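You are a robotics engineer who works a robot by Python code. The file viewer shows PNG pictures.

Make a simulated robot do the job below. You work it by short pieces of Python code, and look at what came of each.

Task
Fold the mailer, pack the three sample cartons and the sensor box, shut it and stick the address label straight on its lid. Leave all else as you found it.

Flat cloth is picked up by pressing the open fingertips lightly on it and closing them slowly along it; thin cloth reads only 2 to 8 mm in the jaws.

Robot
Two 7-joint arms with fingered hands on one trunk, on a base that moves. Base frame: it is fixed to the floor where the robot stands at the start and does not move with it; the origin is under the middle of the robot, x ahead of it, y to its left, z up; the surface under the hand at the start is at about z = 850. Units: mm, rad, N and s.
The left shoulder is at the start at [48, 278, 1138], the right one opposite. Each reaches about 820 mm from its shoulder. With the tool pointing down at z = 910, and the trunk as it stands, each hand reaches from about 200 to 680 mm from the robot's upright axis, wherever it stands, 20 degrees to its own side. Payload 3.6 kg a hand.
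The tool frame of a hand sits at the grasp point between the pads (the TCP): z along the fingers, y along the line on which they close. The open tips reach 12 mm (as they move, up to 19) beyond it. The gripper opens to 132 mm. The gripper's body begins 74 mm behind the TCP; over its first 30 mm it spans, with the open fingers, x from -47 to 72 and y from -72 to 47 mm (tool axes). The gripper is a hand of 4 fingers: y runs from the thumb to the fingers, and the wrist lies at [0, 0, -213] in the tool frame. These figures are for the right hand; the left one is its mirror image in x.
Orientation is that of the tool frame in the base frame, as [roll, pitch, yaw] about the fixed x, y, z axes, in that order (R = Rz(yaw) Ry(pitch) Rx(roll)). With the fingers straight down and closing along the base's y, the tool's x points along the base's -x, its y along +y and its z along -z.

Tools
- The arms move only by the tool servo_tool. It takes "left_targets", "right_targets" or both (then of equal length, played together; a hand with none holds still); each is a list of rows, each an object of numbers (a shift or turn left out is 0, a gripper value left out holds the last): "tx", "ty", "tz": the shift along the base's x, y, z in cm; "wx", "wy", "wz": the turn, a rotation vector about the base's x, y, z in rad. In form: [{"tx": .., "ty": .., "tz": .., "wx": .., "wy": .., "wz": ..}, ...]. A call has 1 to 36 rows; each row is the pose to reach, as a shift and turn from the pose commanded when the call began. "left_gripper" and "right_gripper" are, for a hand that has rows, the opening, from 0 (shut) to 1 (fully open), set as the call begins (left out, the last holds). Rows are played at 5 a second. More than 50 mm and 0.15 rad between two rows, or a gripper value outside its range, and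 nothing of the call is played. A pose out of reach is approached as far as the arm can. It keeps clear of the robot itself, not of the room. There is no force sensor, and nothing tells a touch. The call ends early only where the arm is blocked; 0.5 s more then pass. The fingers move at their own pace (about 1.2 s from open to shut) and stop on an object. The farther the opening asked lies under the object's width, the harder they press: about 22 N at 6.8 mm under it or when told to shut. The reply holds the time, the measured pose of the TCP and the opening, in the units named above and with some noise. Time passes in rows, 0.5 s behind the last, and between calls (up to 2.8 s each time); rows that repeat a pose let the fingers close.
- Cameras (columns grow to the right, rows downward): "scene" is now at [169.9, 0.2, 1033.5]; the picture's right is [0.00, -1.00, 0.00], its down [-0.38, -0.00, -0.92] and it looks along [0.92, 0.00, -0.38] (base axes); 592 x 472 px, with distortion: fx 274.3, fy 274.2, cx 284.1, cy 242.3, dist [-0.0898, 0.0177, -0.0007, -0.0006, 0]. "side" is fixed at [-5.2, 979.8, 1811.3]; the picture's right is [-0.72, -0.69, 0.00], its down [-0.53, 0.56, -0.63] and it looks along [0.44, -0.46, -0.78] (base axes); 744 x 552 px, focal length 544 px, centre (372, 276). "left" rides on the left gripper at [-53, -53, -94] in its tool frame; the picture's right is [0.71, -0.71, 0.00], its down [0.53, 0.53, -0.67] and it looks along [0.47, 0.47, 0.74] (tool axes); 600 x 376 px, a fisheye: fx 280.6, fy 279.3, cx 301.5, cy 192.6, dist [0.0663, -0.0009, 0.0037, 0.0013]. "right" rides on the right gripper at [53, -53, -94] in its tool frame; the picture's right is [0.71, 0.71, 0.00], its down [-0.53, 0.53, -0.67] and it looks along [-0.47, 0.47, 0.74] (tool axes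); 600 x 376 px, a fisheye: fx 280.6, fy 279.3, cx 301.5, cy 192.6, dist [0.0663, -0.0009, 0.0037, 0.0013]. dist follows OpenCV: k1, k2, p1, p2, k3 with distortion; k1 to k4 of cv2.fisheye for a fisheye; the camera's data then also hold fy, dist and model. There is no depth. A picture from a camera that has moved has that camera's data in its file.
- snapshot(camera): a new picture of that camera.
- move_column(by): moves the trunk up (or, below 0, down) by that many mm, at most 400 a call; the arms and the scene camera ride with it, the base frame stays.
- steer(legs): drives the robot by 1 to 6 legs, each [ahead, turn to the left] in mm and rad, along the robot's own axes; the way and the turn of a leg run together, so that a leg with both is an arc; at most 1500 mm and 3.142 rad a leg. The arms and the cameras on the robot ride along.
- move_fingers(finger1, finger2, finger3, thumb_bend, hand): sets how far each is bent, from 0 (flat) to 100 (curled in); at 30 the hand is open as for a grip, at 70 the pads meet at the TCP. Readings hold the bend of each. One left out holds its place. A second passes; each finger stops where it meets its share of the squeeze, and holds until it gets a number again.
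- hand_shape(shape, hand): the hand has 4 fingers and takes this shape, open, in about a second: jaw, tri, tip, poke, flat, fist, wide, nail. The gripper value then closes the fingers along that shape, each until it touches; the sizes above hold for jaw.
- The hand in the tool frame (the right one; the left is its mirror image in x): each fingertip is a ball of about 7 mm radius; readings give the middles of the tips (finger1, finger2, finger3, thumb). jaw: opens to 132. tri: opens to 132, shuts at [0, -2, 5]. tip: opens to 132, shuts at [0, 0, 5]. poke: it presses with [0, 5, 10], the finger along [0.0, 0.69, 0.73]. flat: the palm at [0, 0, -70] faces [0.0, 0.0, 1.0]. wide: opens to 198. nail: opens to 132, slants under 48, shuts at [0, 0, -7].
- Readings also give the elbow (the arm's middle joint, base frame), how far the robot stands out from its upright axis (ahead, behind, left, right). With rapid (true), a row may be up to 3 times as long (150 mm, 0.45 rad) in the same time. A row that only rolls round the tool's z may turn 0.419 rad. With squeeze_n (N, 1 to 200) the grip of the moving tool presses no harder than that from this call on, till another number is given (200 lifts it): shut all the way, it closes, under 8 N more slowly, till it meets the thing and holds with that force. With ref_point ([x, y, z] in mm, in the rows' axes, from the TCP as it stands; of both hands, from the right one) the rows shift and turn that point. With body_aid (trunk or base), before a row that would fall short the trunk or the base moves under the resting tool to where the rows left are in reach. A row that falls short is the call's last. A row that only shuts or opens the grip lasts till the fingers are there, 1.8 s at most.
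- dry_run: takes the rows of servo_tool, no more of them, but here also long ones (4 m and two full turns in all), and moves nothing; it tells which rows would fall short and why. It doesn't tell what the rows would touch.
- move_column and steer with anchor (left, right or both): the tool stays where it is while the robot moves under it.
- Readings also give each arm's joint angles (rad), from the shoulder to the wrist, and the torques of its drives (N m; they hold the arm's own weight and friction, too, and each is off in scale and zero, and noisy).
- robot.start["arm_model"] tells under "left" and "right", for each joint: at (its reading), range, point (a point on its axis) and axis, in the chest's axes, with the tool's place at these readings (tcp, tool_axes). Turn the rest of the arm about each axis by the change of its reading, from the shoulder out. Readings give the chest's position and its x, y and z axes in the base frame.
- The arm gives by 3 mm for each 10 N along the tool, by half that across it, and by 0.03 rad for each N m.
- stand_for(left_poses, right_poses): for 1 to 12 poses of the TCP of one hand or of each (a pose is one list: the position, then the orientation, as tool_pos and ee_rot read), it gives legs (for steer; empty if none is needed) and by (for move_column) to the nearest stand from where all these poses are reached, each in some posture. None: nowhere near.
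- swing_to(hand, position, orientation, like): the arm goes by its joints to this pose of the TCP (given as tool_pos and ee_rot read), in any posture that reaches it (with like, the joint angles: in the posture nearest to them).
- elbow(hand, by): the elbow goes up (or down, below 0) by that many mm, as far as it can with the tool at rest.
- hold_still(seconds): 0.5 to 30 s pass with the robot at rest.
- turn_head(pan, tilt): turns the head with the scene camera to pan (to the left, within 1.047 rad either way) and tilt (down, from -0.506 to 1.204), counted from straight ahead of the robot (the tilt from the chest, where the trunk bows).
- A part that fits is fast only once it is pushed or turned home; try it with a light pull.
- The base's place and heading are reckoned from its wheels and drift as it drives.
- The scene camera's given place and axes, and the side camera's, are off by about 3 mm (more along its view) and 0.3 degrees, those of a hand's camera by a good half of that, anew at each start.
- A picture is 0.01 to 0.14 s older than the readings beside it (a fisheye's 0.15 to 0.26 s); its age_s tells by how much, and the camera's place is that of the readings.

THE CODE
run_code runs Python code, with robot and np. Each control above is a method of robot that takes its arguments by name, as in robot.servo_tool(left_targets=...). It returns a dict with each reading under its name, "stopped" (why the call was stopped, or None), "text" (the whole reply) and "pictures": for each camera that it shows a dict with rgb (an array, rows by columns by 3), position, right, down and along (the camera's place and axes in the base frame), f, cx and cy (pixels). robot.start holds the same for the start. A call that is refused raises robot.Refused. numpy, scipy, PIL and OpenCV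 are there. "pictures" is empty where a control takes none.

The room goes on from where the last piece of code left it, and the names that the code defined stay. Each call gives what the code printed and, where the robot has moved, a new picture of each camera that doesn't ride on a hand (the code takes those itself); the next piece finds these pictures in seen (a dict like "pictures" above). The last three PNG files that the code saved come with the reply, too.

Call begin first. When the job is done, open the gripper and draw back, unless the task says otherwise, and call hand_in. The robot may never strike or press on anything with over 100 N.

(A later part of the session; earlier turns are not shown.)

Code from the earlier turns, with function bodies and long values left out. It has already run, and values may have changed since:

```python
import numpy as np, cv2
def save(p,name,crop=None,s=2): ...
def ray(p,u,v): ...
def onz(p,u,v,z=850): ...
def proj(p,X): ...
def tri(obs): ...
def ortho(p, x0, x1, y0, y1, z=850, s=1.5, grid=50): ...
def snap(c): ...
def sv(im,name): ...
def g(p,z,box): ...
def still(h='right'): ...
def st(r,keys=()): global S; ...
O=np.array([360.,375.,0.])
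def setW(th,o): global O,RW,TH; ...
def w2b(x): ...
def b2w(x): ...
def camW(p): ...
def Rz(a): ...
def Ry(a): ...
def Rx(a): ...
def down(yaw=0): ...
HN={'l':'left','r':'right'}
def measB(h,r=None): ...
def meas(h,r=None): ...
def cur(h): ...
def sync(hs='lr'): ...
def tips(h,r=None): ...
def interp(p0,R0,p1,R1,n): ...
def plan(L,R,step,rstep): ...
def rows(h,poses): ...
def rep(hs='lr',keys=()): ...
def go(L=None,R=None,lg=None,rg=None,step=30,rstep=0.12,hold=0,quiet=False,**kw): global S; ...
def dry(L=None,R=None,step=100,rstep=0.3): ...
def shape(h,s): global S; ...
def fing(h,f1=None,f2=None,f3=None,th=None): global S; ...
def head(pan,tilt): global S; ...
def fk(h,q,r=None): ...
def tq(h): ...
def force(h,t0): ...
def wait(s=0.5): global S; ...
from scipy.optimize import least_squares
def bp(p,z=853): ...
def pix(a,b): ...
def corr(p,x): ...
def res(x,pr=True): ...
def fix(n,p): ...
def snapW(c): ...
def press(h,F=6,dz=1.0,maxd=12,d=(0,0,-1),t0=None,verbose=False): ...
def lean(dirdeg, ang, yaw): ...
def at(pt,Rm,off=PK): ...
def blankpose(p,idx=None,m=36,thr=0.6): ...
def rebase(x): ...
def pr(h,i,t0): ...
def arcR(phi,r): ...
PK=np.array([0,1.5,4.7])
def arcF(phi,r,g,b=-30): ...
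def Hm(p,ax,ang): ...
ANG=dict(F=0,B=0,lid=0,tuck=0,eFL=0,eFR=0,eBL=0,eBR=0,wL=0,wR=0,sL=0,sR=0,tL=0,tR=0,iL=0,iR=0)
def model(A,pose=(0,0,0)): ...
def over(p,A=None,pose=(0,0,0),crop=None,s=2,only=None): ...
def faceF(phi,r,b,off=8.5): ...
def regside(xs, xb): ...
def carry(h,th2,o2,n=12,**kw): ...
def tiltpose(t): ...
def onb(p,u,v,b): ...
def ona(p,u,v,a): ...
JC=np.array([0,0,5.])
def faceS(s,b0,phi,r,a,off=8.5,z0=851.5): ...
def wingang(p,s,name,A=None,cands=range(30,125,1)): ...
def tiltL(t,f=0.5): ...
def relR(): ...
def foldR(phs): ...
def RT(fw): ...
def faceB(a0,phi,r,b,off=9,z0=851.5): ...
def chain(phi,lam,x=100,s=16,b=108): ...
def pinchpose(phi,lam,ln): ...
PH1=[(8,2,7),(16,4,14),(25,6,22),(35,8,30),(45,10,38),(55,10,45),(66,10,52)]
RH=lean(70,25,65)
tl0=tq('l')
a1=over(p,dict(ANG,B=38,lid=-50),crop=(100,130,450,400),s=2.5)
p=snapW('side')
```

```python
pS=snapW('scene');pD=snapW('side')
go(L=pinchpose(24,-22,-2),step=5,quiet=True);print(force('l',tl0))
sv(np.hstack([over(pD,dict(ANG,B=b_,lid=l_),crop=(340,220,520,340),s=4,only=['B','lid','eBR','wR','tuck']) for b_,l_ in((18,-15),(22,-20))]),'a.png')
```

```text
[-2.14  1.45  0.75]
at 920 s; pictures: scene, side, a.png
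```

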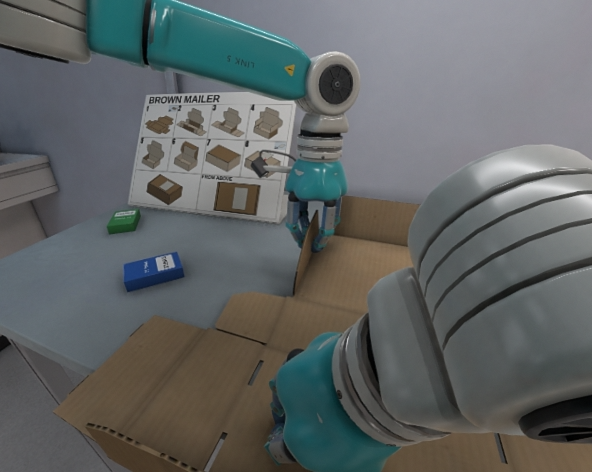

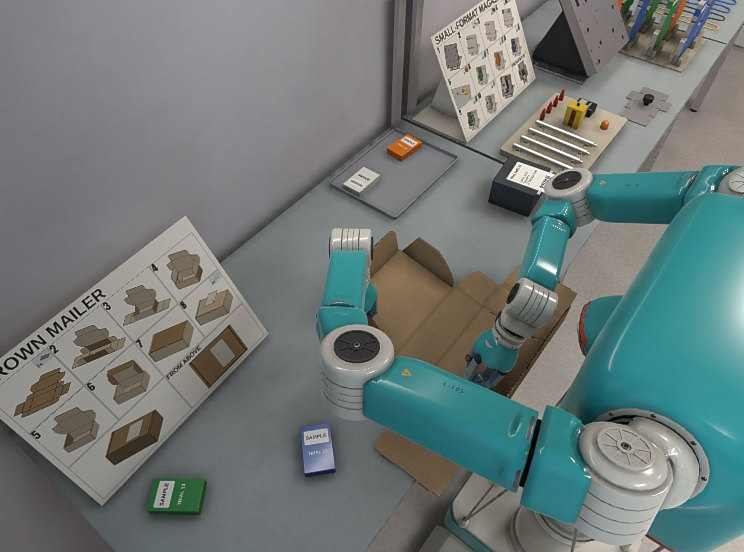

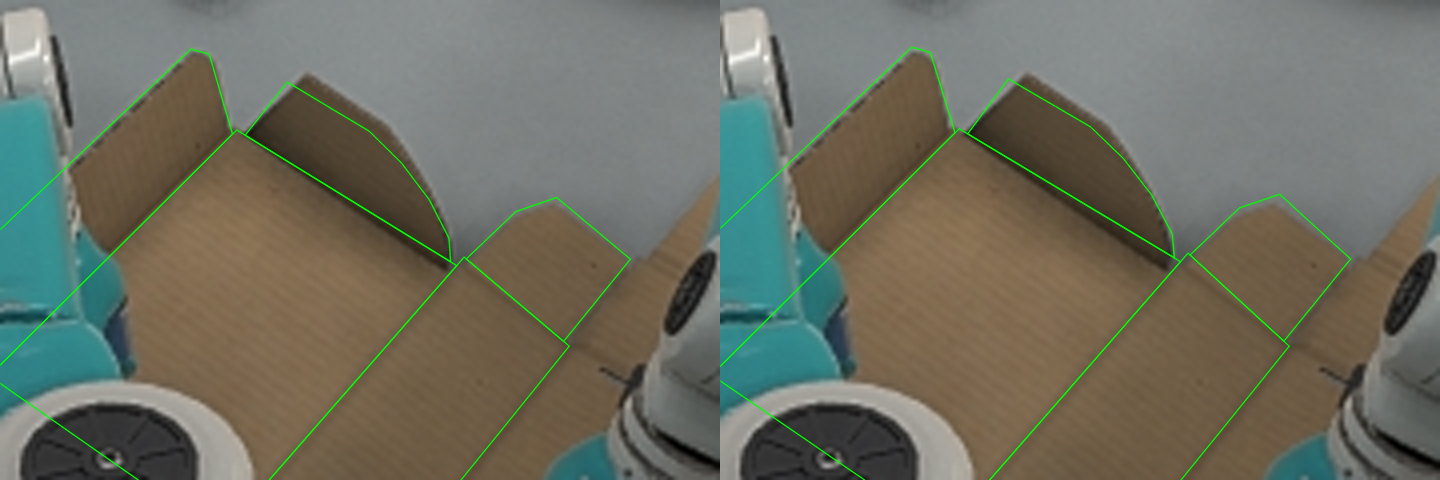

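```python
go(L=pinchpose(34,-8,20),step=8,quiet=True);print(force('l',tl0))
go(lg=0.35,hold=4,squeeze_n=200,quiet=True)
go(L=[(cur('l')[0]-cur('l')[1][:,2]*80,None),([130,260,1030],down(135))],step=15,quiet=True)
pD=snapW('side');pS=snapW('scene')
sv(np.hstack([over(pD,dict(ANG,B=b_,lid=l_),crop=(330,200,520,370),s=4,only=['B','lid','eBR','wR','tuck']) for b_,l_ in((30,-5),(40,-5))]),'a.png')
```

```text
[-5.89  0.55  0.44]
at 929 s; pictures: scene, side, a.png
```

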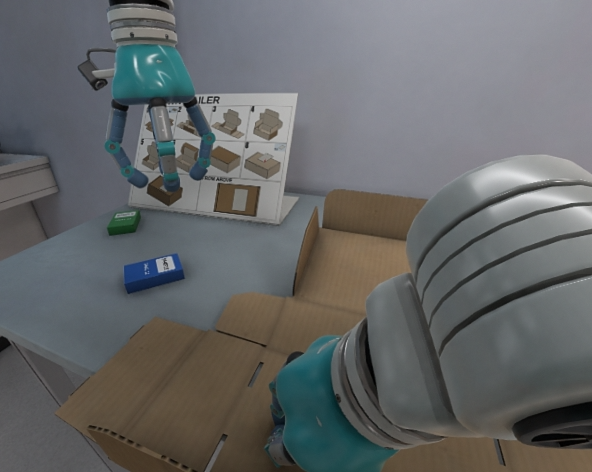

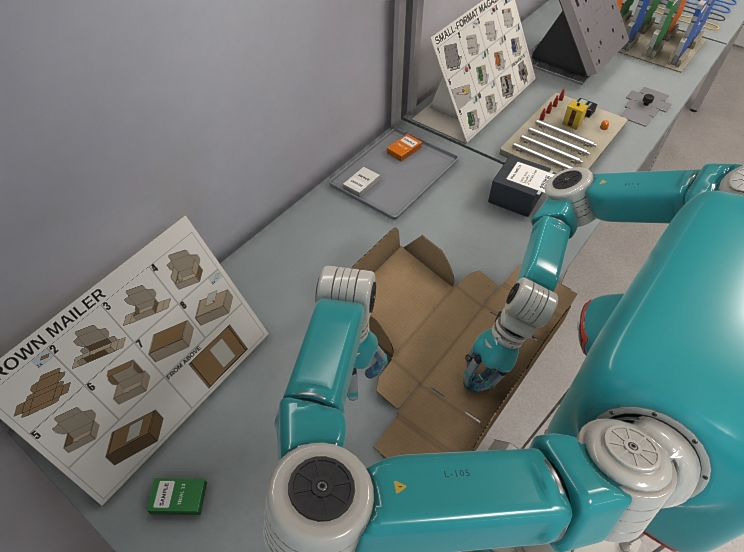

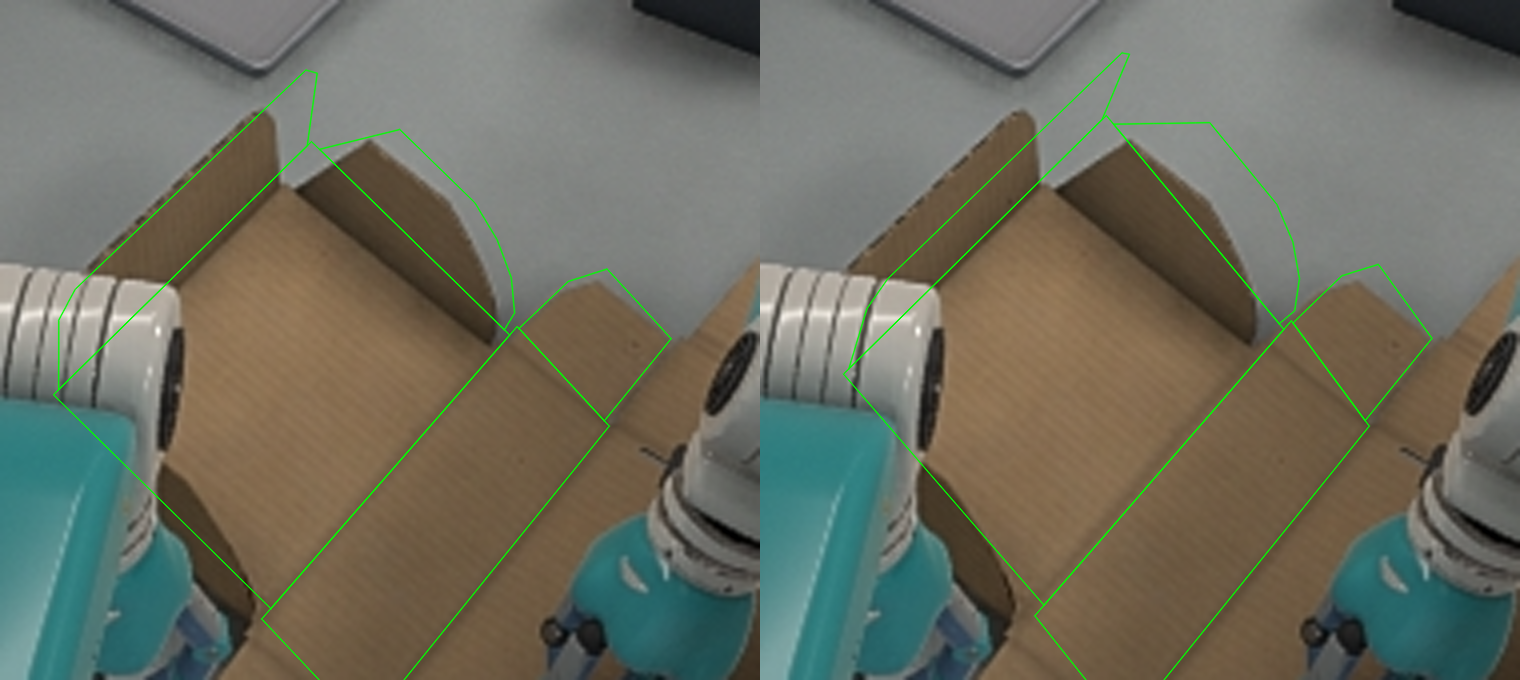

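```python
ANG.update(B=18,lid=-4,wR=86)
go(R=[(cur('r')[0]+[0,0,30],None),([20,-60,1000],down(90)),([20,-200,1000],down(135))],quiet=True)
head(0,0.7)
S=robot.steer(legs=[[-85,0]]);sync()
IDC=[0,1,2,3,11,12,13,14,15,16,17]
xb=blankpose(snapW('scene'),idx=IDC);xs=blankpose(snapW('side'),idx=IDC);regside(xs,xb);rebase(xb)
go(R=[([-76.5,-40,990],down(135))],rg=0.4,hold=1,quiet=True)
go(R=([-76.5,-40,908],None),step=20,hold=1,quiet=True)
go(rg=0,hold=5,squeeze_n=10,quiet=True)
o2=w2b([92,0,0]);carry('r',0.094,o2[:2],n=10,quiet=True)
go(rg=0.35,hold=4,squeeze_n=200,quiet=True)
go(R=[(cur('r')[0]+[0,0,80],None),([-120,-200,1000],down(100))],quiet=True)
S=robot.steer(legs=[[85,0]]);sync();print(S['robot x, y, heading'],b2w(S['robot x, y, heading'][:2]+[0]))
xb=blankpose(snapW('scene'),idx=IDC);xs=blankpose(snapW('side'),idx=IDC);regside(xs,xb);rebase(xb)
sv(over(snapW('scene'),ANG,s=2),'a.png')
```

```text
Traceback (most recent call last):
  File "code57", line 7, in <module>
    xb=blankpose(snapW('scene'),idx=IDC);xs=blankpose(snapW('side'),idx=IDC);regside(xs,xb);rebase(xb)
  File "code18", line 14, in blankpose
    s=least_squares(fn,[0,0,0],loss='cauchy');print('blank pose',s.x,'n',len(A),'med res',np.median(np.abs(s.fun)));return s.x
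  File "code18", line 13, in <lambda>
    fn=lambda x:(A@Rz(x[2])[:2,:2].T+x[:2]-B).ravel()
                 ~^~~~~~~~~~~~~~~~~~
ValueError: matmul: Input operand 1 has a mismatch in its core dimension 0, with gufunc signature (n?,k),(k,m?)->(n?,m?) (size 2 is different from 0)
at 935 s; pictures: scene, side
```

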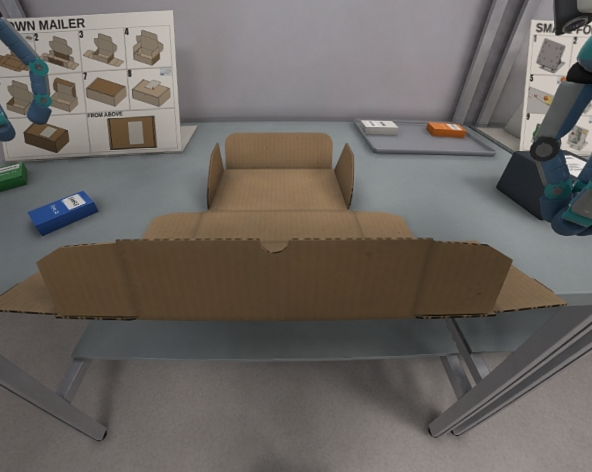

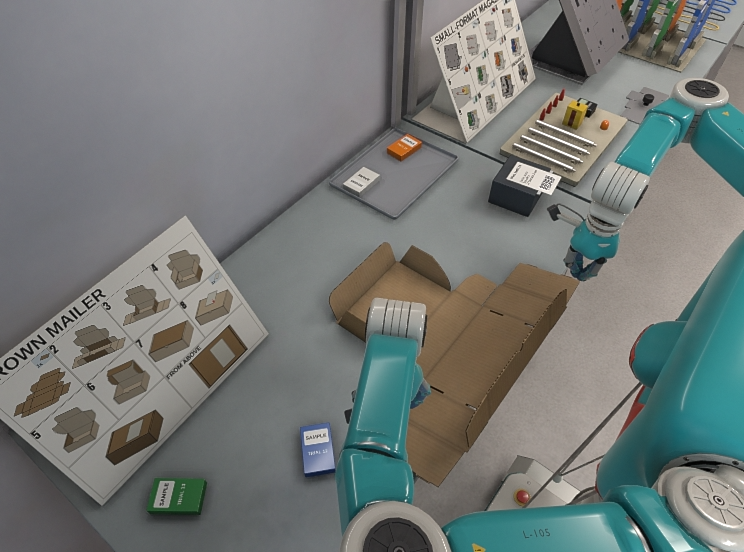

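```python
_model=model
def model(A,pose=(0,0,0)):
    P=_model(A,(0,0,0));t=A.get('tilt',0)
    T=Hm([76.5,0,851.5],[0,1,0],t);R2=Rz(pose[2])
    return {n:(v@T[:3,:3].T+T[:3,3])@R2.T+[pose[0],pose[1],0] for n,v in P.items()}
pS=snapW('scene');pD=snapW('side')
obs=[(pS,'F',1,(117,240)),(pS,'F',2,(433,238)),(pS,'F',0,(137,318)),(pS,'F',3,(415,317)),(pD,'F',1,(470,426)),(pD,'F',0,(467,452))]
def fitA(obs,keys,A0=None,pose0=(0,0,0),fitpose=True):
    A0=dict(A0 or ANG)
    def rs(x):
        A=dict(A0);A.update(zip(keys,x[3:]));P=model(A,x[:3] if fitpose else pose0)
        return np.concatenate([proj(p,P[n][i])[0]-uv for p,n,i,uv in obs]+[(x[:3]-pose0)*0.02])
    s=least_squares(rs,list(pose0)+[A0.get(k,0) for k in keys],loss='soft_l1');print('fit',s.x,'res',np.round(s.fun[:-3],1));return s.x
x=fitA(obs[:4],['tilt'])
A=dict(ANG,tilt=x[3]);sv(np.hstack([over(pS,A,pose=x[:3],s=1.5),over(pD,A,pose=x[:3],crop=(310,220,610,503),s=2.5)[:708]]) if False else over(pD,A,pose=x[:3],crop=(310,220,610,503),s=2.5),'a.png')
```

```text
fit [-5.3   0.36  0.16 16.21] res [-0.3 -1.1  0.2 -0.6  2.2  1.6 -1.6  1. ]
at 935 s; pictures: a.png
```

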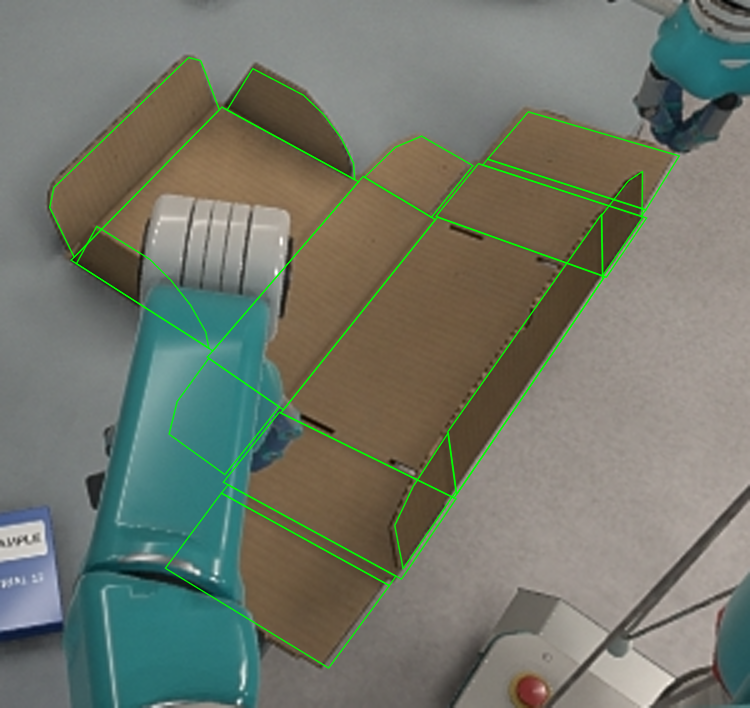

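```python
rebase(x[:3])
def fwall(t,b=-40,h=54):
    T=Hm([76.5,0,851.5],[0,1,0],t);return T[:3,:3]@np.array([-76.5,b,851.5+h])+T[:3,3]
go(R=[(cur('r')[0]+[0,0,40],None),(fwall(16)+[10,0,85],lean(180,8,135))],rg=0.4,hold=1,quiet=True)
go(R=(fwall(16),None),step=15,hold=1,quiet=True)
go(rg=0,hold=5,squeeze_n=10,quiet=True)
go(R=[(fwall(8),lean(180,4,135)),(fwall(0.5),down(135))],step=6,quiet=True)
o2=w2b([92,0,0]);carry('r',0.094,o2[:2],n=10)
xb=blankpose(snapW('scene'),idx=IDC);xs=blankpose(snapW('side'),idx=IDC);regside(xs,xb);rebase(xb)
sv(over(snapW('scene'),ANG,s=2),'a.png')
```

```text
r [ 13.2 -39.9 907.1] err [-2.5 -0.5  0.3] rerr [ 0.1 -0.   0.1] w 3.8 q [ 1.33  0.44 -1.4   1.74 -1.79  1.44  0.76]
blank pose [1.04 0.53 2.36] n 7 med res 1.2174634627315548
blank pose [-0.84  0.5   2.19] n 3 med res 0.42978465828056045
at 947 s; pictures: scene, side, a.png
```

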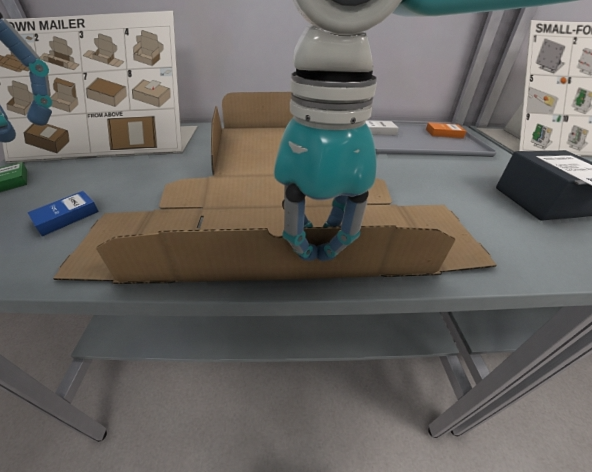

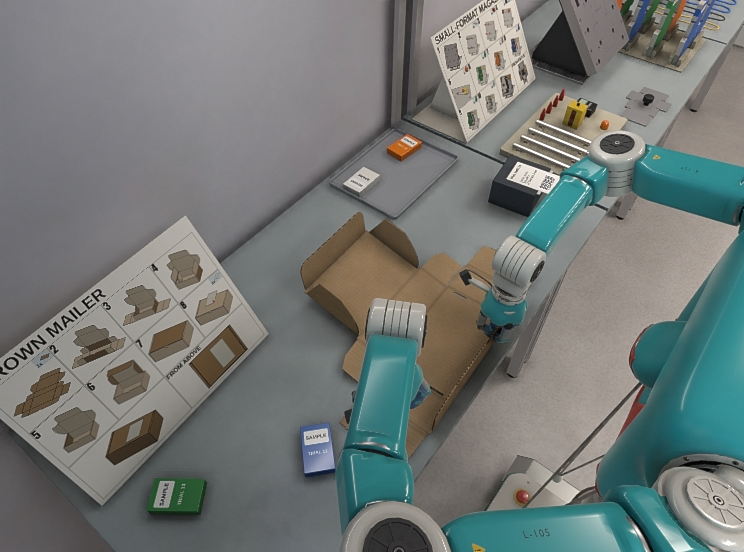

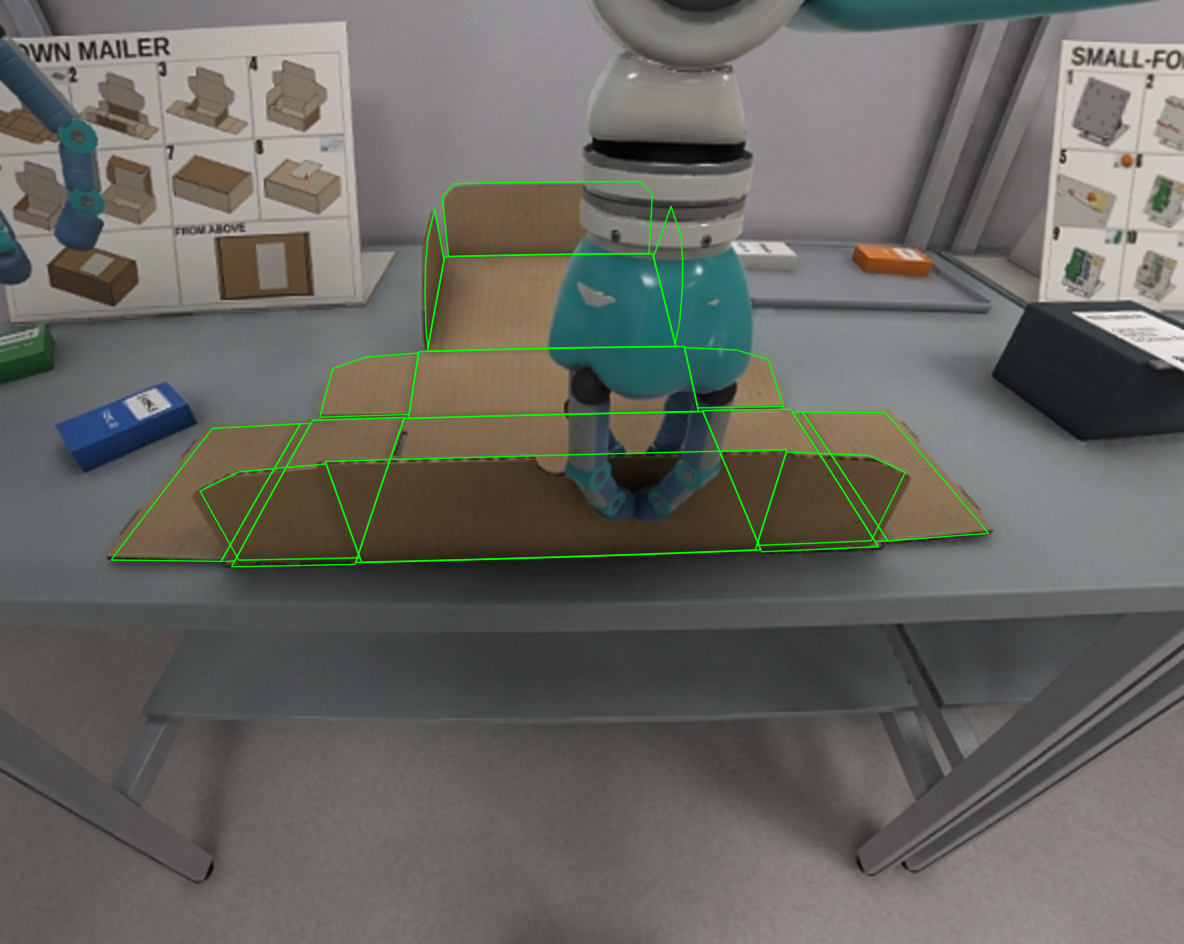

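```python
carry('r',0.090,O[:2].copy(),n=3,quiet=True)
S=robot.steer(legs=[[85,0]],anchor='right');sync();print(S['stopped'],S['robot x, y, heading'],b2w(S['robot x, y, heading'][:2]+[0]))
xb=blankpose(snapW('scene'),idx=IDC);xs=blankpose(snapW('side'),idx=IDC);rebase(xb)
def fingerpts(r,z,slant=None):
    if slant is None: slant=np.interp(r,[7,27,47,73,97],[42,30,15,-3,-25])
    sl=np.radians(slant);tip=np.array([r,z]);dip=tip+17*np.array([np.sin(sl),-np.cos(sl)]);base=np.array([37.5,-79.])
    d=dip-base;L=np.linalg.norm(d);L1,L2=46,28
    if L>=L1+L2: pip=base+d*L1/(L1+L2)
    else:
        a=(L1*L1-L2*L2+L*L)/(2*L);hh=np.sqrt(max(L1*L1-a*a,0));e=d/L;pip=base+a*e+hh*np.array([e[1],-e[0]])
    return np.vstack([np.linspace(base,pip,6)[:-1],np.linspace(pip,dip,4)[:-1],np.linspace(dip,tip,3)])
def handsph(h,fs):
    # fs: (r,z,slant) for finger1, finger2, finger3, thumb
    sx=1 if h=='r' else -1;P=[];Rr=[];N=[]
    for (r,z,sl),dv,n in zip(fs,[(sx,0),(0,1),(-sx,0),(0,-1)],['f1','f2','f3','th']):
        q=fingerpts(r,z,sl)
        for k,(rr,zz) in enumerate(q): P.append([dv[0]*rr,dv[1]*rr,zz]);Rr.append(7 if k==len(q)-1 else 8.5);N.append(n+('tip' if k>=len(q)-2 else ''))
    for t in np.arange(0,360,30):
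        c,s=np.cos(np.radians(t)),np.sin(np.radians(t))
        for rr,zz,ra in((34,-90,16),(24,-115,18),(15,-145,18),(15,-170,18)): P.append([c*rr,s*rr,zz]);Rr.append(ra);N.append('palm')
    P.append([0,0,-88]);Rr.append(18);N.append('palm')
    P.append([0,0,-213]);Rr.append(50);N.append('wrist')
    for q,ra in(([60,-60,-106],20),([45,-45,-112],9),([33,-33,-116],9)): P.append([q[0]*sx,q[1],q[2]]);Rr.append(ra);N.append('cam')
    return np.array(P,float),np.array(Rr,float),np.array(N)
def JAW(w): r=w*66+7;return [(r,5,None)]*4
POKE=[(18.5,-26,100),(18.5,-26,100),(18.5,-26,100),(-1.5,4.7,45)]
def polydist(X,V):
    n=np.cross(V[1]-V[0],V[-1]-V[0]);n/=np.linalg.norm(n);d=(X-V[0])@n;ins=np.ones(len(X),bool);best=np.full(len(X),1e9);c=V.mean(0)
    for a,b in zip(V,np.roll(V,-1,0)):
        e=b-a;t=np.clip((X-a)@e/(e@e),0,1);best=np.minimum(best,np.linalg.norm(X-a-t[:,None]*e,axis=1))
        m=np.cross(n,e);m*=np.sign(m@(c-a));ins&=(X-a)@m>=0
    return np.where(ins,np.abs(d),best)
def clear(h,pose,fs,A,thr=6,other=None,show=True):
    P,Rr,N=handsph(h,fs);X=pose[0]+P@pose[1].T;out={}
    D={n:polydist(X,V)-1.5-Rr for n,V in model(A).items()};D['table']=X[:,2]-850-Rr
    if other is not None:
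        P2,R2,_=handsph(other[0],other[2]);X2=other[1][0]+P2@other[1][1].T
        D['hand']=(np.linalg.norm(X[:,None]-X2[None],axis=2)-R2[None]).min(1)-Rr-10
    for n,d in D.items():
        for part in set(N):
            m=d[N==part].min()
            if m<thr: out[part+'/'+n]=round(float(m),1)
    if show: print('   ',dict(sorted(out.items(),key=lambda kv:kv[1])))
    return out
def frame(u_head,u_el,ydir):
    # u: direction from tip to wrist; tool y as near to ydir as possible
    h_,e=np.radians([u_head,u_el]);z=-np.array([np.cos(e)*np.cos(h_),np.cos(e)*np.sin(h_),np.sin(e)])
    y=np.array(ydir,float);y-=z*(y@z);y/=np.linalg.norm(y);return np.stack([np.cross(y,z),y,z],1)
ANG['tilt']=0
hold2=at([-15,-82,864],lean(90,48,225),JC)
for B in (75,90,105,118):
    A=dict(ANG,B=B,lid=-2);print(B);clear('r',hold2,JAW(0),A)
    for hd,el in((60,45),(70,40),(50,45)):
        ph=np.radians(B);Rm=Ry(-(B-90))@frame(hd,el,[-1,0,0]);clear('l',at(faceB(76.5,B,62,103,off=8.5),Rm,PK),POKE,A)
```

```text
None [-82.7, 380.9, 0.093] [-377.5   -11.95    0.  ]
blank pose [-1.85  0.63  0.25] n 7 med res 0.9716093400383414
blank pose [-0.75  0.21  0.39] n 5 med res 0.5110079691488103
75
    {'f2tip/base': 0.1, 'f3tip/base': 0.1, 'f3/base': 1.3, 'f2/base': 1.3, 'f2tip/table': 3.1, 'f3tip/table': 3.1, 'f3/table': 4.3, 'f2/table': 4.3}
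    {'thtip/B': -0.0}
    {'thtip/B': -0.0, 'f2tip/eBL': 4.1}
    {'thtip/B': -0.0}
90
    {'f2tip/base': 0.1, 'f3tip/base': 0.1, 'f3/base': 1.3, 'f2/base': 1.3, 'f2tip/table': 3.1, 'f3tip/table': 3.1, 'f3/table': 4.3, 'f2/table': 4.3}
    {'thtip/B': -0.0}
    {'thtip/B': -0.0, 'f2tip/eBL': 4.1}
    {'thtip/B': -0.0}
105
    {'cam/wR': -16.5, 'f2tip/base': 0.1, 'f3tip/base': 0.1, 'palm/wR': 0.2, 'f1/wR': 0.4, 'f3/base': 1.3, 'f2/base': 1.3, 'f2tip/table': 3.1, 'f3tip/table': 3.1, 'f3/table': 4.3, 'f2/table': 4.3}
    {'thtip/B': 0.0}
    {'thtip/B': 0.0, 'f2tip/eBL': 4.1}
    {'thtip/B': 0.0}
118
    {'cam/wR': -19.2, 'f1/wR': -8.4, 'cam/lid': -7.5, 'th/wR': 0.0, 'f2tip/base': 0.1, 'f3tip/base': 0.1, 'palm/wR': 1.0, 'f3/base': 1.3, 'f2/base': 1.3, 'f2tip/table': 3.1, 'f3tip/table': 3.1, 'f3/table': 4.3, 'f2/table': 4.3}
    {'thtip/B': 0.0}
    {'thtip/B': 0.0, 'f2tip/eBL': 4.1}
    {'thtip/B': 0.0}
at 951 s; pictures: scene, side
```

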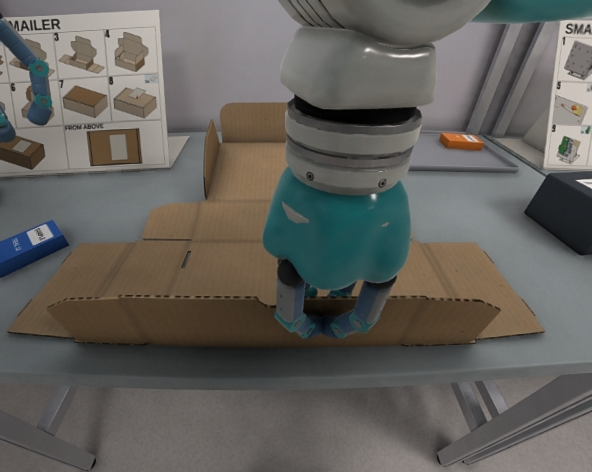

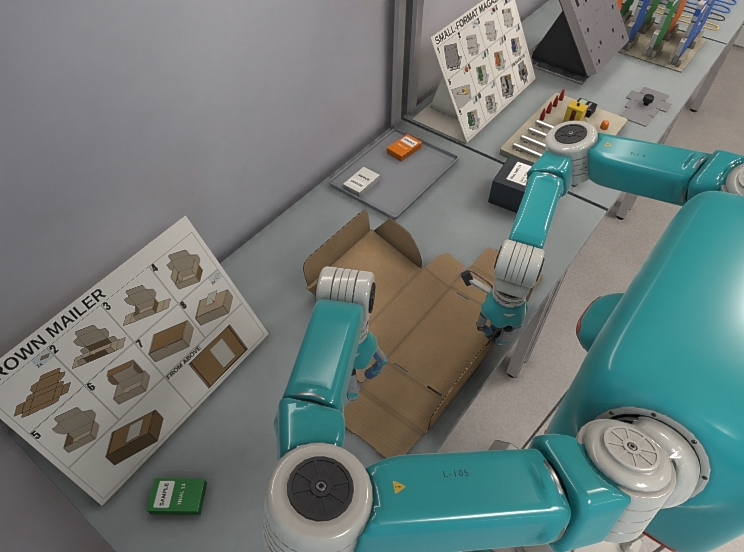

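```python
best=[]
A=dict(ANG,B=120,lid=0)
for a in(-35,-20,-5):
  for b in(-85,-95,-105):
    for dr in(70,90):
      for ln in(35,45):
        for yw in(30,45,90,135):
            o=clear('r',at([a,b,864],lean(dr,ln,yw),JC),JAW(0),A,thr=30,show=False)
            m=min([v for k,v in o.items() if not(k.startswith(('f','th')) and k.split('/')[1] in('base','table','sR'))]+[30])
            best.append((m,a,b,dr,ln,yw))
best.sort(reverse=True);print(best[:6])
def pinch2(phi,lam,ln): return at(chain(phi,lam,55,38,107),lean(0,ln,135),JC)
hold1=at([15,45,864],lean(80,25,65),JC)
PH1=[(18,-4,0),(28,-3,10),(40,-2,22),(52,-2,34),(64,-2,45),(75,-2,54),(86,-2,62)]
for w in PH1[::2]:
    A=dict(ANG,B=w[0],lid=w[1]);print(w);clear('l',pinch2(*w),JAW(0.03),A,other=('r',hold1,JAW(0)),thr=10)
clear('r',hold1,JAW(0),A,thr=10)
A=dict(ANG,B=60,lid=-2);clear('l',at(faceB(76.5,55,62,103,off=8.5),Ry(25)@frame(60,45,[-1,0,0]),PK),POKE,A,thr=10)
```

```text
[(2.8, -20, -105, 90, 45, 30), (2.6, -20, -105, 90, 45, 135), (2.6, -20, -105, 90, 45, 45), (1.9, -5, -105, 90, 45, 135), (1.9, -5, -105, 90, 45, 45), (-0.3, -5, -105, 90, 45, 30)]
(18, -4, 0)
    {'f2tip/wL': -2.9, 'f3tip/wL': -2.7, 'thtip/wL': -1.6, 'f1tip/wL': -1.4, 'f2/wL': 2.4, 'f3/wL': 2.9, 'th/wL': 5.5, 'f1/wL': 5.9}
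(40, -2, 22)
    {'f2tip/wL': -2.9, 'f3tip/wL': -2.7, 'thtip/wL': -1.6, 'f1tip/wL': -1.4, 'f2/wL': 2.4, 'f3/wL': 2.9, 'th/wL': 5.4, 'f1/wL': 6.0}
(64, -2, 45)
    {'f2tip/wL': -3.0, 'f3tip/wL': -2.7, 'thtip/wL': -1.6, 'f1tip/wL': -1.4, 'f2/wL': 2.4, 'f3/wL': 2.9, 'th/wL': 5.4, 'f1/wL': 6.0}
(86, -2, 62)
    {'f2tip/wL': -3.0, 'f3tip/wL': -2.7, 'thtip/wL': -1.7, 'f1tip/wL': -1.3, 'f2/wL': 2.3, 'f3/wL': 3.1, 'th/wL': 5.3, 'f1/wL': 6.0}
    {'f1tip/base': 1.1, 'thtip/base': 3.2, 'f1tip/table': 4.1, 'f2tip/base': 4.8, 'thtip/table': 6.2, 'f1/base': 6.4, 'f3tip/base': 6.9, 'wrist/tuck': 7.7, 'f2tip/table': 7.8, 'f1/table': 9.4, 'f3tip/table': 9.9}
    {'f2tip/eBL': 5.0, 'thtip/B': 5.4, 'f2tip/B': 6.4, 'cam/table': 7.0, 'f2tip/lid': 7.9, 'f2tip/wL': 7.9, 'f2/eBL': 8.6, 'f2/wL': 9.5}
at 951 s; pictures: none, as the robot has not moved
```

```python
p0=pinch2(18,-4,0)
go(L=(p0[0]+[0,0,75],p0[1]),lg=0.35,hold=1,quiet=True)
go(L=p0,step=15,hold=1)
go(lg=0,hold=5,squeeze_n=25,quiet=True)
go(rg=0.3,hold=3,squeeze_n=200,quiet=True)
go(R=[(cur('r')[0]+[0,0,60],None)],quiet=True)
go(R=[([-10,10,970],lean(80,15,90)),(hold1[0]+[0,0,40],hold1[1]),(hold1[0]+[0,0,6],hold1[1])],rg=0,step=20,hold=1,quiet=True)
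press('r',24,dz=2,maxd=24)
tl0=tq('l')
for w in PH1[1:]:
    go(L=pinch2(*w),step=5,rstep=0.05,hold=2,quiet=True);print(w,meas('l')[0]-cur('l')[0],force('l',tl0))
wait(10)
p=snapW('side');sv(over(p,dict(ANG,B=86,lid=-2),crop=(280,150,600,480),s=3),'a.png')
```

```text
l [188.3 105.5 929.6] err [-3.2 -1.5 -0.1] rerr [ 0.3  0.2 -0.2] w 46.8 q [ 1.47  0.46 -1.49  1.03 -1.5   1.34  1.62]
press r at [ 14.63  42.92 854.53] meas [ 14.63  43.13 867.  ] F [-4.64 -7.08 26.65]
(28, -3, 10) [-4.5  -1.61  1.22] [-0.99 -0.17  0.09]
(40, -2, 22) [-4.42 -1.3  -0.03] [-4.61  2.76  1.23]
(52, -2, 34) [-3.9  -0.2   0.09] [-4.69  2.56  0.81]
(64, -2, 45) [-3.64 -0.6  -0.1 ] [-3.58  2.36 -3.59]
(75, -2, 54) [-4.88 -0.99  0.79] [ 1.81  1.76 -1.4 ]
(86, -2, 62) [ 2.78 -3.05  1.76] [ 5.43  1.93 -3.94]
at 996 s; pictures: scene, side, a.png
```

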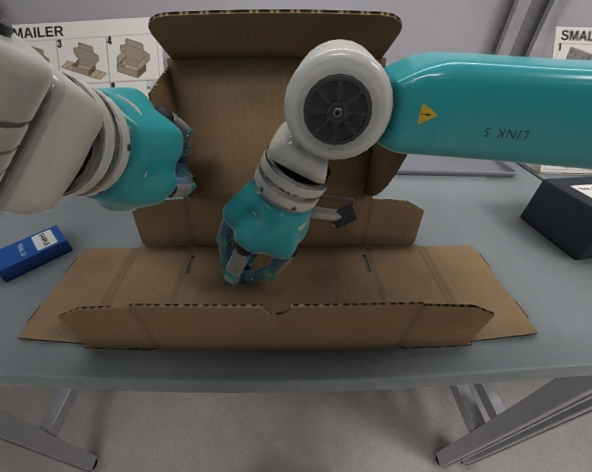

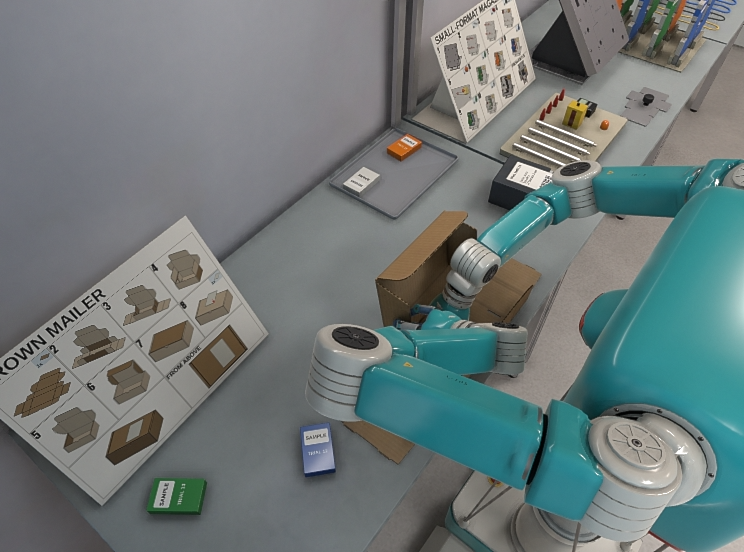

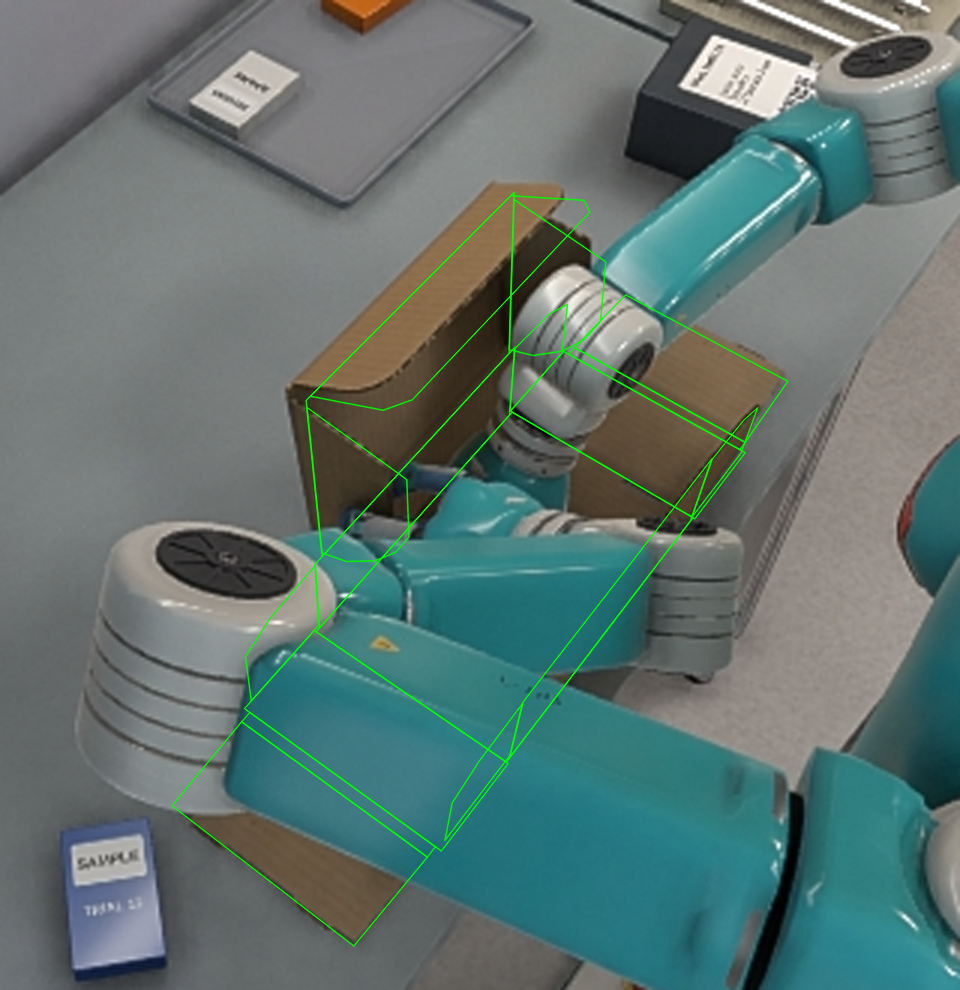

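```python
go(L=[pinch2(75,-2,54),pinch2(66,-2,47)],step=6,quiet=True)
go(lg=0.35,hold=4,squeeze_n=200,quiet=True)
go(L=[(cur('l')[0]-cur('l')[1][:,2]*60,None),([20,250,1040],lean(0,20,135))],step=20,quiet=True)
shape('l','poke')
hold2=at([-15,-106,864],lean(90,47,45),JC)
go(R=[(cur('r')[0]+[0,0,25],None),at([-15,-40,895],lean(88,35,55),JC),(hold2[0]+[0,0,25],hold2[1]),(hold2[0]+[0,0,7],hold2[1])],step=20,hold=1)
press('r',24,dz=2,maxd=28)
xb=blankpose(snapW('scene'),idx=IDC);rebase(xb)
pS=snapW('scene');pD=snapW('side')
sv(over(pS,dict(ANG,B=60,lid=-2),s=2),'a.png')
sv(over(pD,dict(ANG,B=60,lid=-2),crop=(320,170,560,410),s=3),'b.png')
```

```text
r [ -15.1 -110.2  874.1] err [-0.1 -0.5 -0.3] rerr [-0.2  0.2  0.2] w 0.1 q [ 0.6   0.87 -0.99  1.94 -1.66  0.82  1.61]
press r at [ -15.   -109.66  856.41] meas [ -13.89 -108.46  867.1 ] F [-3.92 -6.6  25.68]
blank pose [ 1.6  -2.95  0.32] n 5 med res 0.40228337849359264
at 1013 s; pictures: scene, side, a.png, b.png
```

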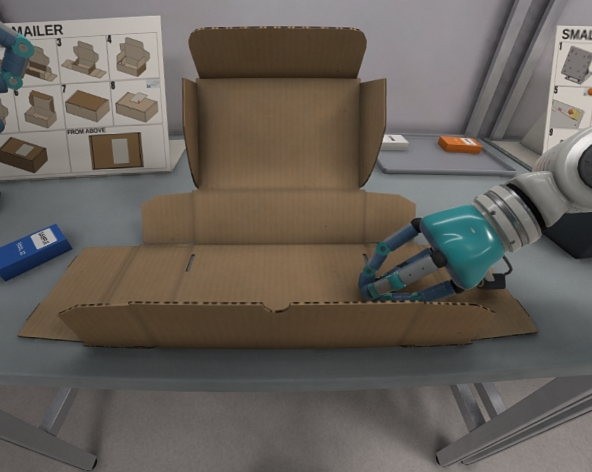

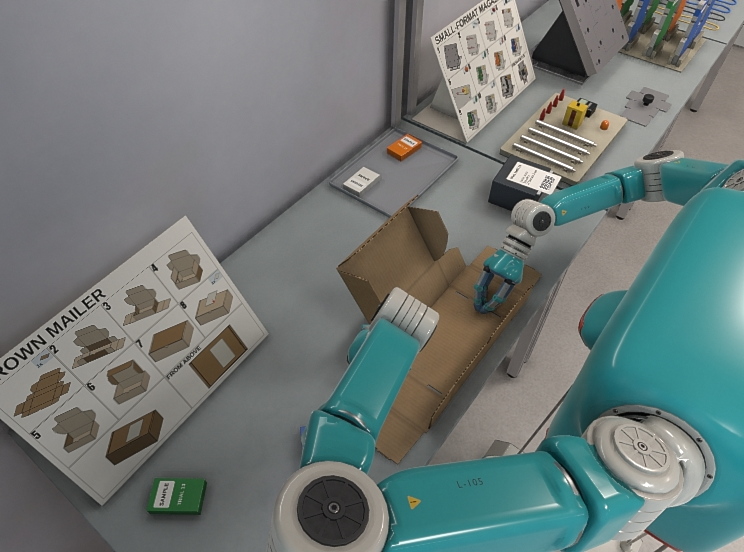

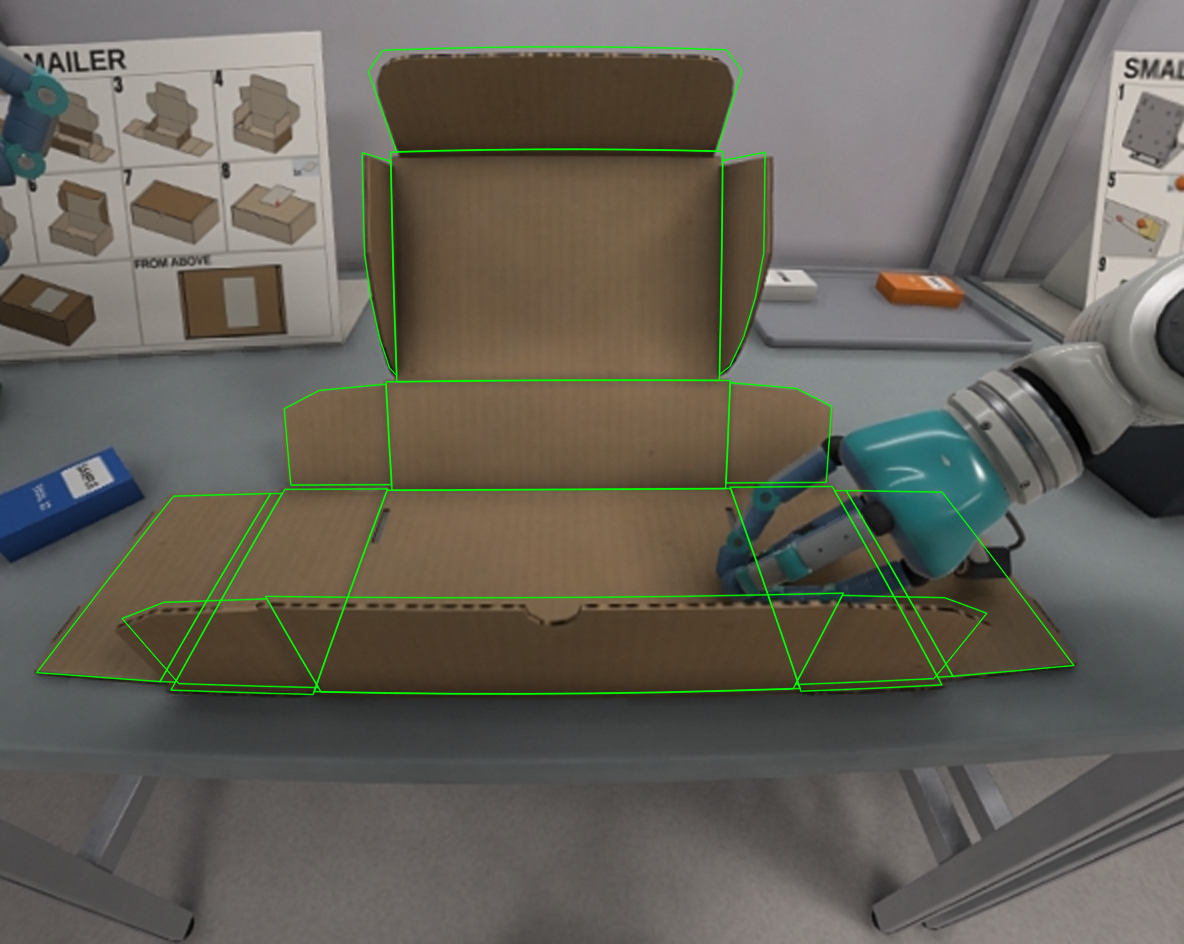

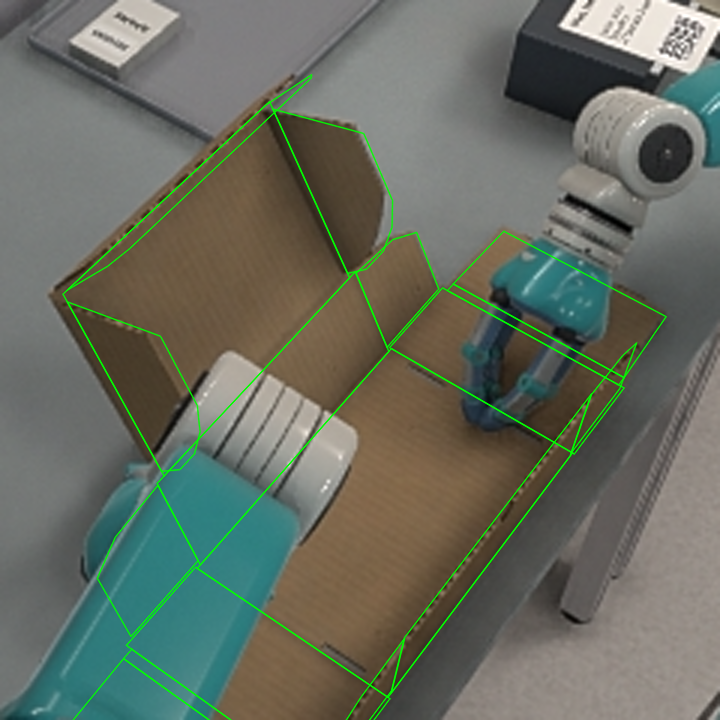

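```python
ANG.update(B=58,lid=-2,F=87,tuck=63,wR=83,wL=92)
def pushB(B,r=61,b=102,hd=66,el=42,k=0.55): return at(faceB(76.5,B,r,b,off=8.5),Ry(-(B-90)*k)@frame(hd,el,[-1,0,0]),PK)
for B,Bw in((50,58),(58,58),(75,75),(90,90),(105,105),(120,118)):
    print(B,end='');clear('l',pushB(B),POKE,dict(ANG,B=Bw),thr=8)
pa=pushB(48);ap=(pa[0]-pa[1][:,2]*60+[10,0,0],pa[1]);clear('l',ap,POKE,ANG,thr=15)
path=[([140,260,1020],lean(-90,15,110)),ap,pa]+[pushB(B) for B in(60,75,90,105,120)]
dry(L=path)
```

```text
50    {'f2tip/eBL': -0.7, 'f2tip/B': 2.9, 'f2/eBL': 3.7, 'cam/table': 5.2, 'f3/lid': 6.9, 'f2/B': 7.0}
58    {'f3/lid': -7.1, 'f3/wL': -3.3, 'f3tip/lid': -2.0, 'thtip/B': 0.0, 'f3tip/wL': 0.2, 'f2tip/eBL': 2.7, 'f2tip/B': 5.1, 'thtip/lid': 7.5}
75    {'thtip/B': -0.0, 'f3/lid': 2.1, 'f3tip/lid': 3.3, 'f2tip/eBL': 3.4, 'f3tip/wL': 4.7, 'f2tip/B': 5.5, 'f3/wL': 6.8, 'thtip/lid': 7.5}
90    {'thtip/B': -0.0, 'f2tip/eBL': 4.5, 'f2tip/B': 6.2, 'f3/lid': 7.3, 'thtip/lid': 7.5, 'f3tip/lid': 7.9}
105    {'thtip/B': -0.0, 'f2tip/eBL': 5.7, 'f2tip/B': 7.2, 'f1/eBL': 7.4, 'thtip/lid': 7.5}
120    {'thtip/B': -2.1, 'f1/eBL': 4.6, 'thtip/lid': 6.2, 'f2tip/eBL': 6.2, 'f1tip/eBL': 6.4, 'thtip/eBL': 7.3, 'f2tip/B': 7.6}
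    {}
left hand would fall short: row 5, 6 (row 5: the arm is stretched; short by 43.0 mm and 0.244 rad; another posture of the arm reaches the last pose; with body_aid the robot looks for a place from which the rows are in reach)
left fingertips at the last pose, as now bent (base frame): [[343.0, 565.0, 921.0], [321.0, 553.0, 933.0], [337.0, 537.0, 946.0], [338.0, 529.0, 910.0]]
at 1013 s; pictures: scene, side
```

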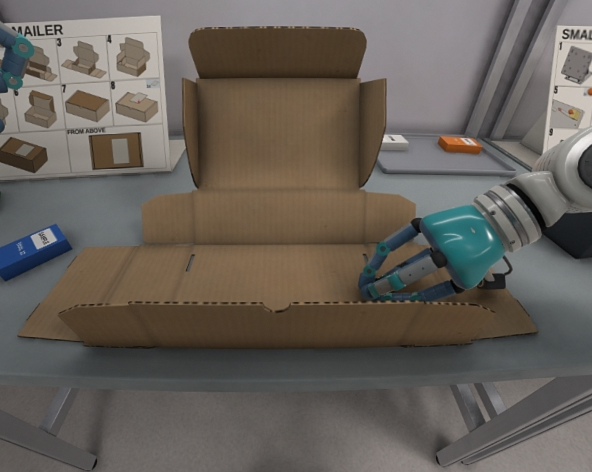

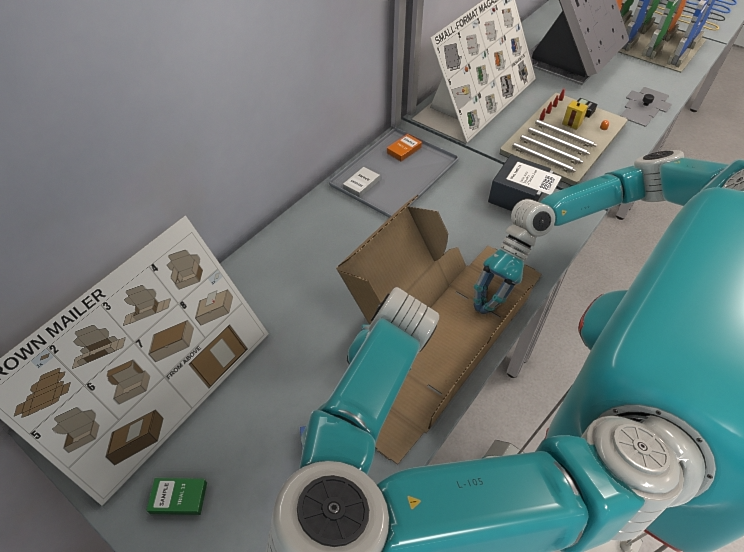

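```python
def shoulder(h): return fk(h,S[HN[h]+'_joint angles'])[0][1]
def wrist(pose): return pose[0]-213*pose[1][:,2]
def fr(hd,el,roll,ydir=(-1,0,0)): return frame(hd,el,ydir)@Rz(roll)
print(shoulder('l'))
def score(h,pose,fs,A,skip,reach=572):
    o=clear(h,pose,fs,A,thr=15,show=False)
    m=min([v for k,v in o.items() if not any(k.startswith(s) for s in skip)]+[15])
    return min(m,(reach-np.linalg.norm(wrist(pose)-shoulder(h)))/2)
for B in (56,75,95,120):
    rs=[]
    for hd in range(50,100,10):
        for el in (25,33,41,49):
            for ro in (-45,-30,-15,0,15,30):
                ps_=at(faceB(76.5,B,62,106,off=8.5),fr(hd,el,ro),PK)
                rs.append((round(score('l',ps_,POKE,dict(ANG,B=B),['thtip']),1),hd,el,ro))
    rs.sort(reverse=True);print(B,rs[:6])
```

```text
[-333.9   269.28 1242.12]
56 [(-1.6, 90, 25, 15), (-1.7, 90, 41, -45), (-1.8, 90, 25, 30), (-1.9, 80, 25, 15), (-2.2, 90, 25, 0), (-3.1, 80, 25, 0)]
75 [(2.8, 60, 41, -15), (2.2, 70, 33, -15), (1.9, 50, 49, -15), (np.float64(1.3), 60, 33, -15), (0.1, 80, 25, -15), (-0.7, 70, 41, -15)]
95 [(np.float64(9.1), 50, 41, 0), (8.7, 60, 49, 0), (7.6, 50, 49, 0), (7.1, 60, 41, 0), (6.0, 70, 49, 0), (5.9, 50, 49, 15)]
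120 [(12.8, 50, 49, 15), (10.3, 60, 49, 15), (10.3, 50, 49, 0), (10.3, 50, 41, 15), (8.6, 70, 49, 15), (8.5, 50, 41, 0)]
at 1013 s; pictures: none, as the robot has not moved
```

```python
for B in (55,70):
  for r_,b_ in ((66,112),(88,104)):
    rs=[]
    for hd in range(60,110,10):
        for el in (20,28,36,44):
            for ro in (-45,-30,-15,0,15,30):
                ps_=at(faceB(76.5,B,r_,b_,off=8.5),fr(hd,el,ro),PK)
                rs.append((round(float(score('l',ps_,POKE,dict(ANG,B=B),['thtip'],reach=580)),1),hd,el,ro))
    rs.sort(reverse=True);print(B,r_,b_,rs[:5])
```

```text
55 66 112 [(3.0, 100, 20, 15), (2.1, 90, 28, 15), (1.6, 90, 20, 0), (1.5, 100, 28, 30), (1.5, 90, 28, 0)]
55 88 104 [(0.6, 80, 20, 15), (0.1, 90, 20, 15), (-0.2, 90, 20, -15), (-0.4, 90, 20, 0), (-0.6, 100, 20, 0)]
70 66 112 [(3.4, 60, 36, -15), (3.0, 100, 20, 15), (2.6, 90, 20, 0), (2.4, 70, 28, -15), (1.9, 100, 20, 30)]
70 88 104 [(2.7, 60, 36, -15), (2.5, 80, 20, 30), (2.1, 60, 36, -30), (1.8, 60, 44, -15), (1.5, 70, 20, -15)]
at 1013 s; pictures: none, as the robot has not moved
```

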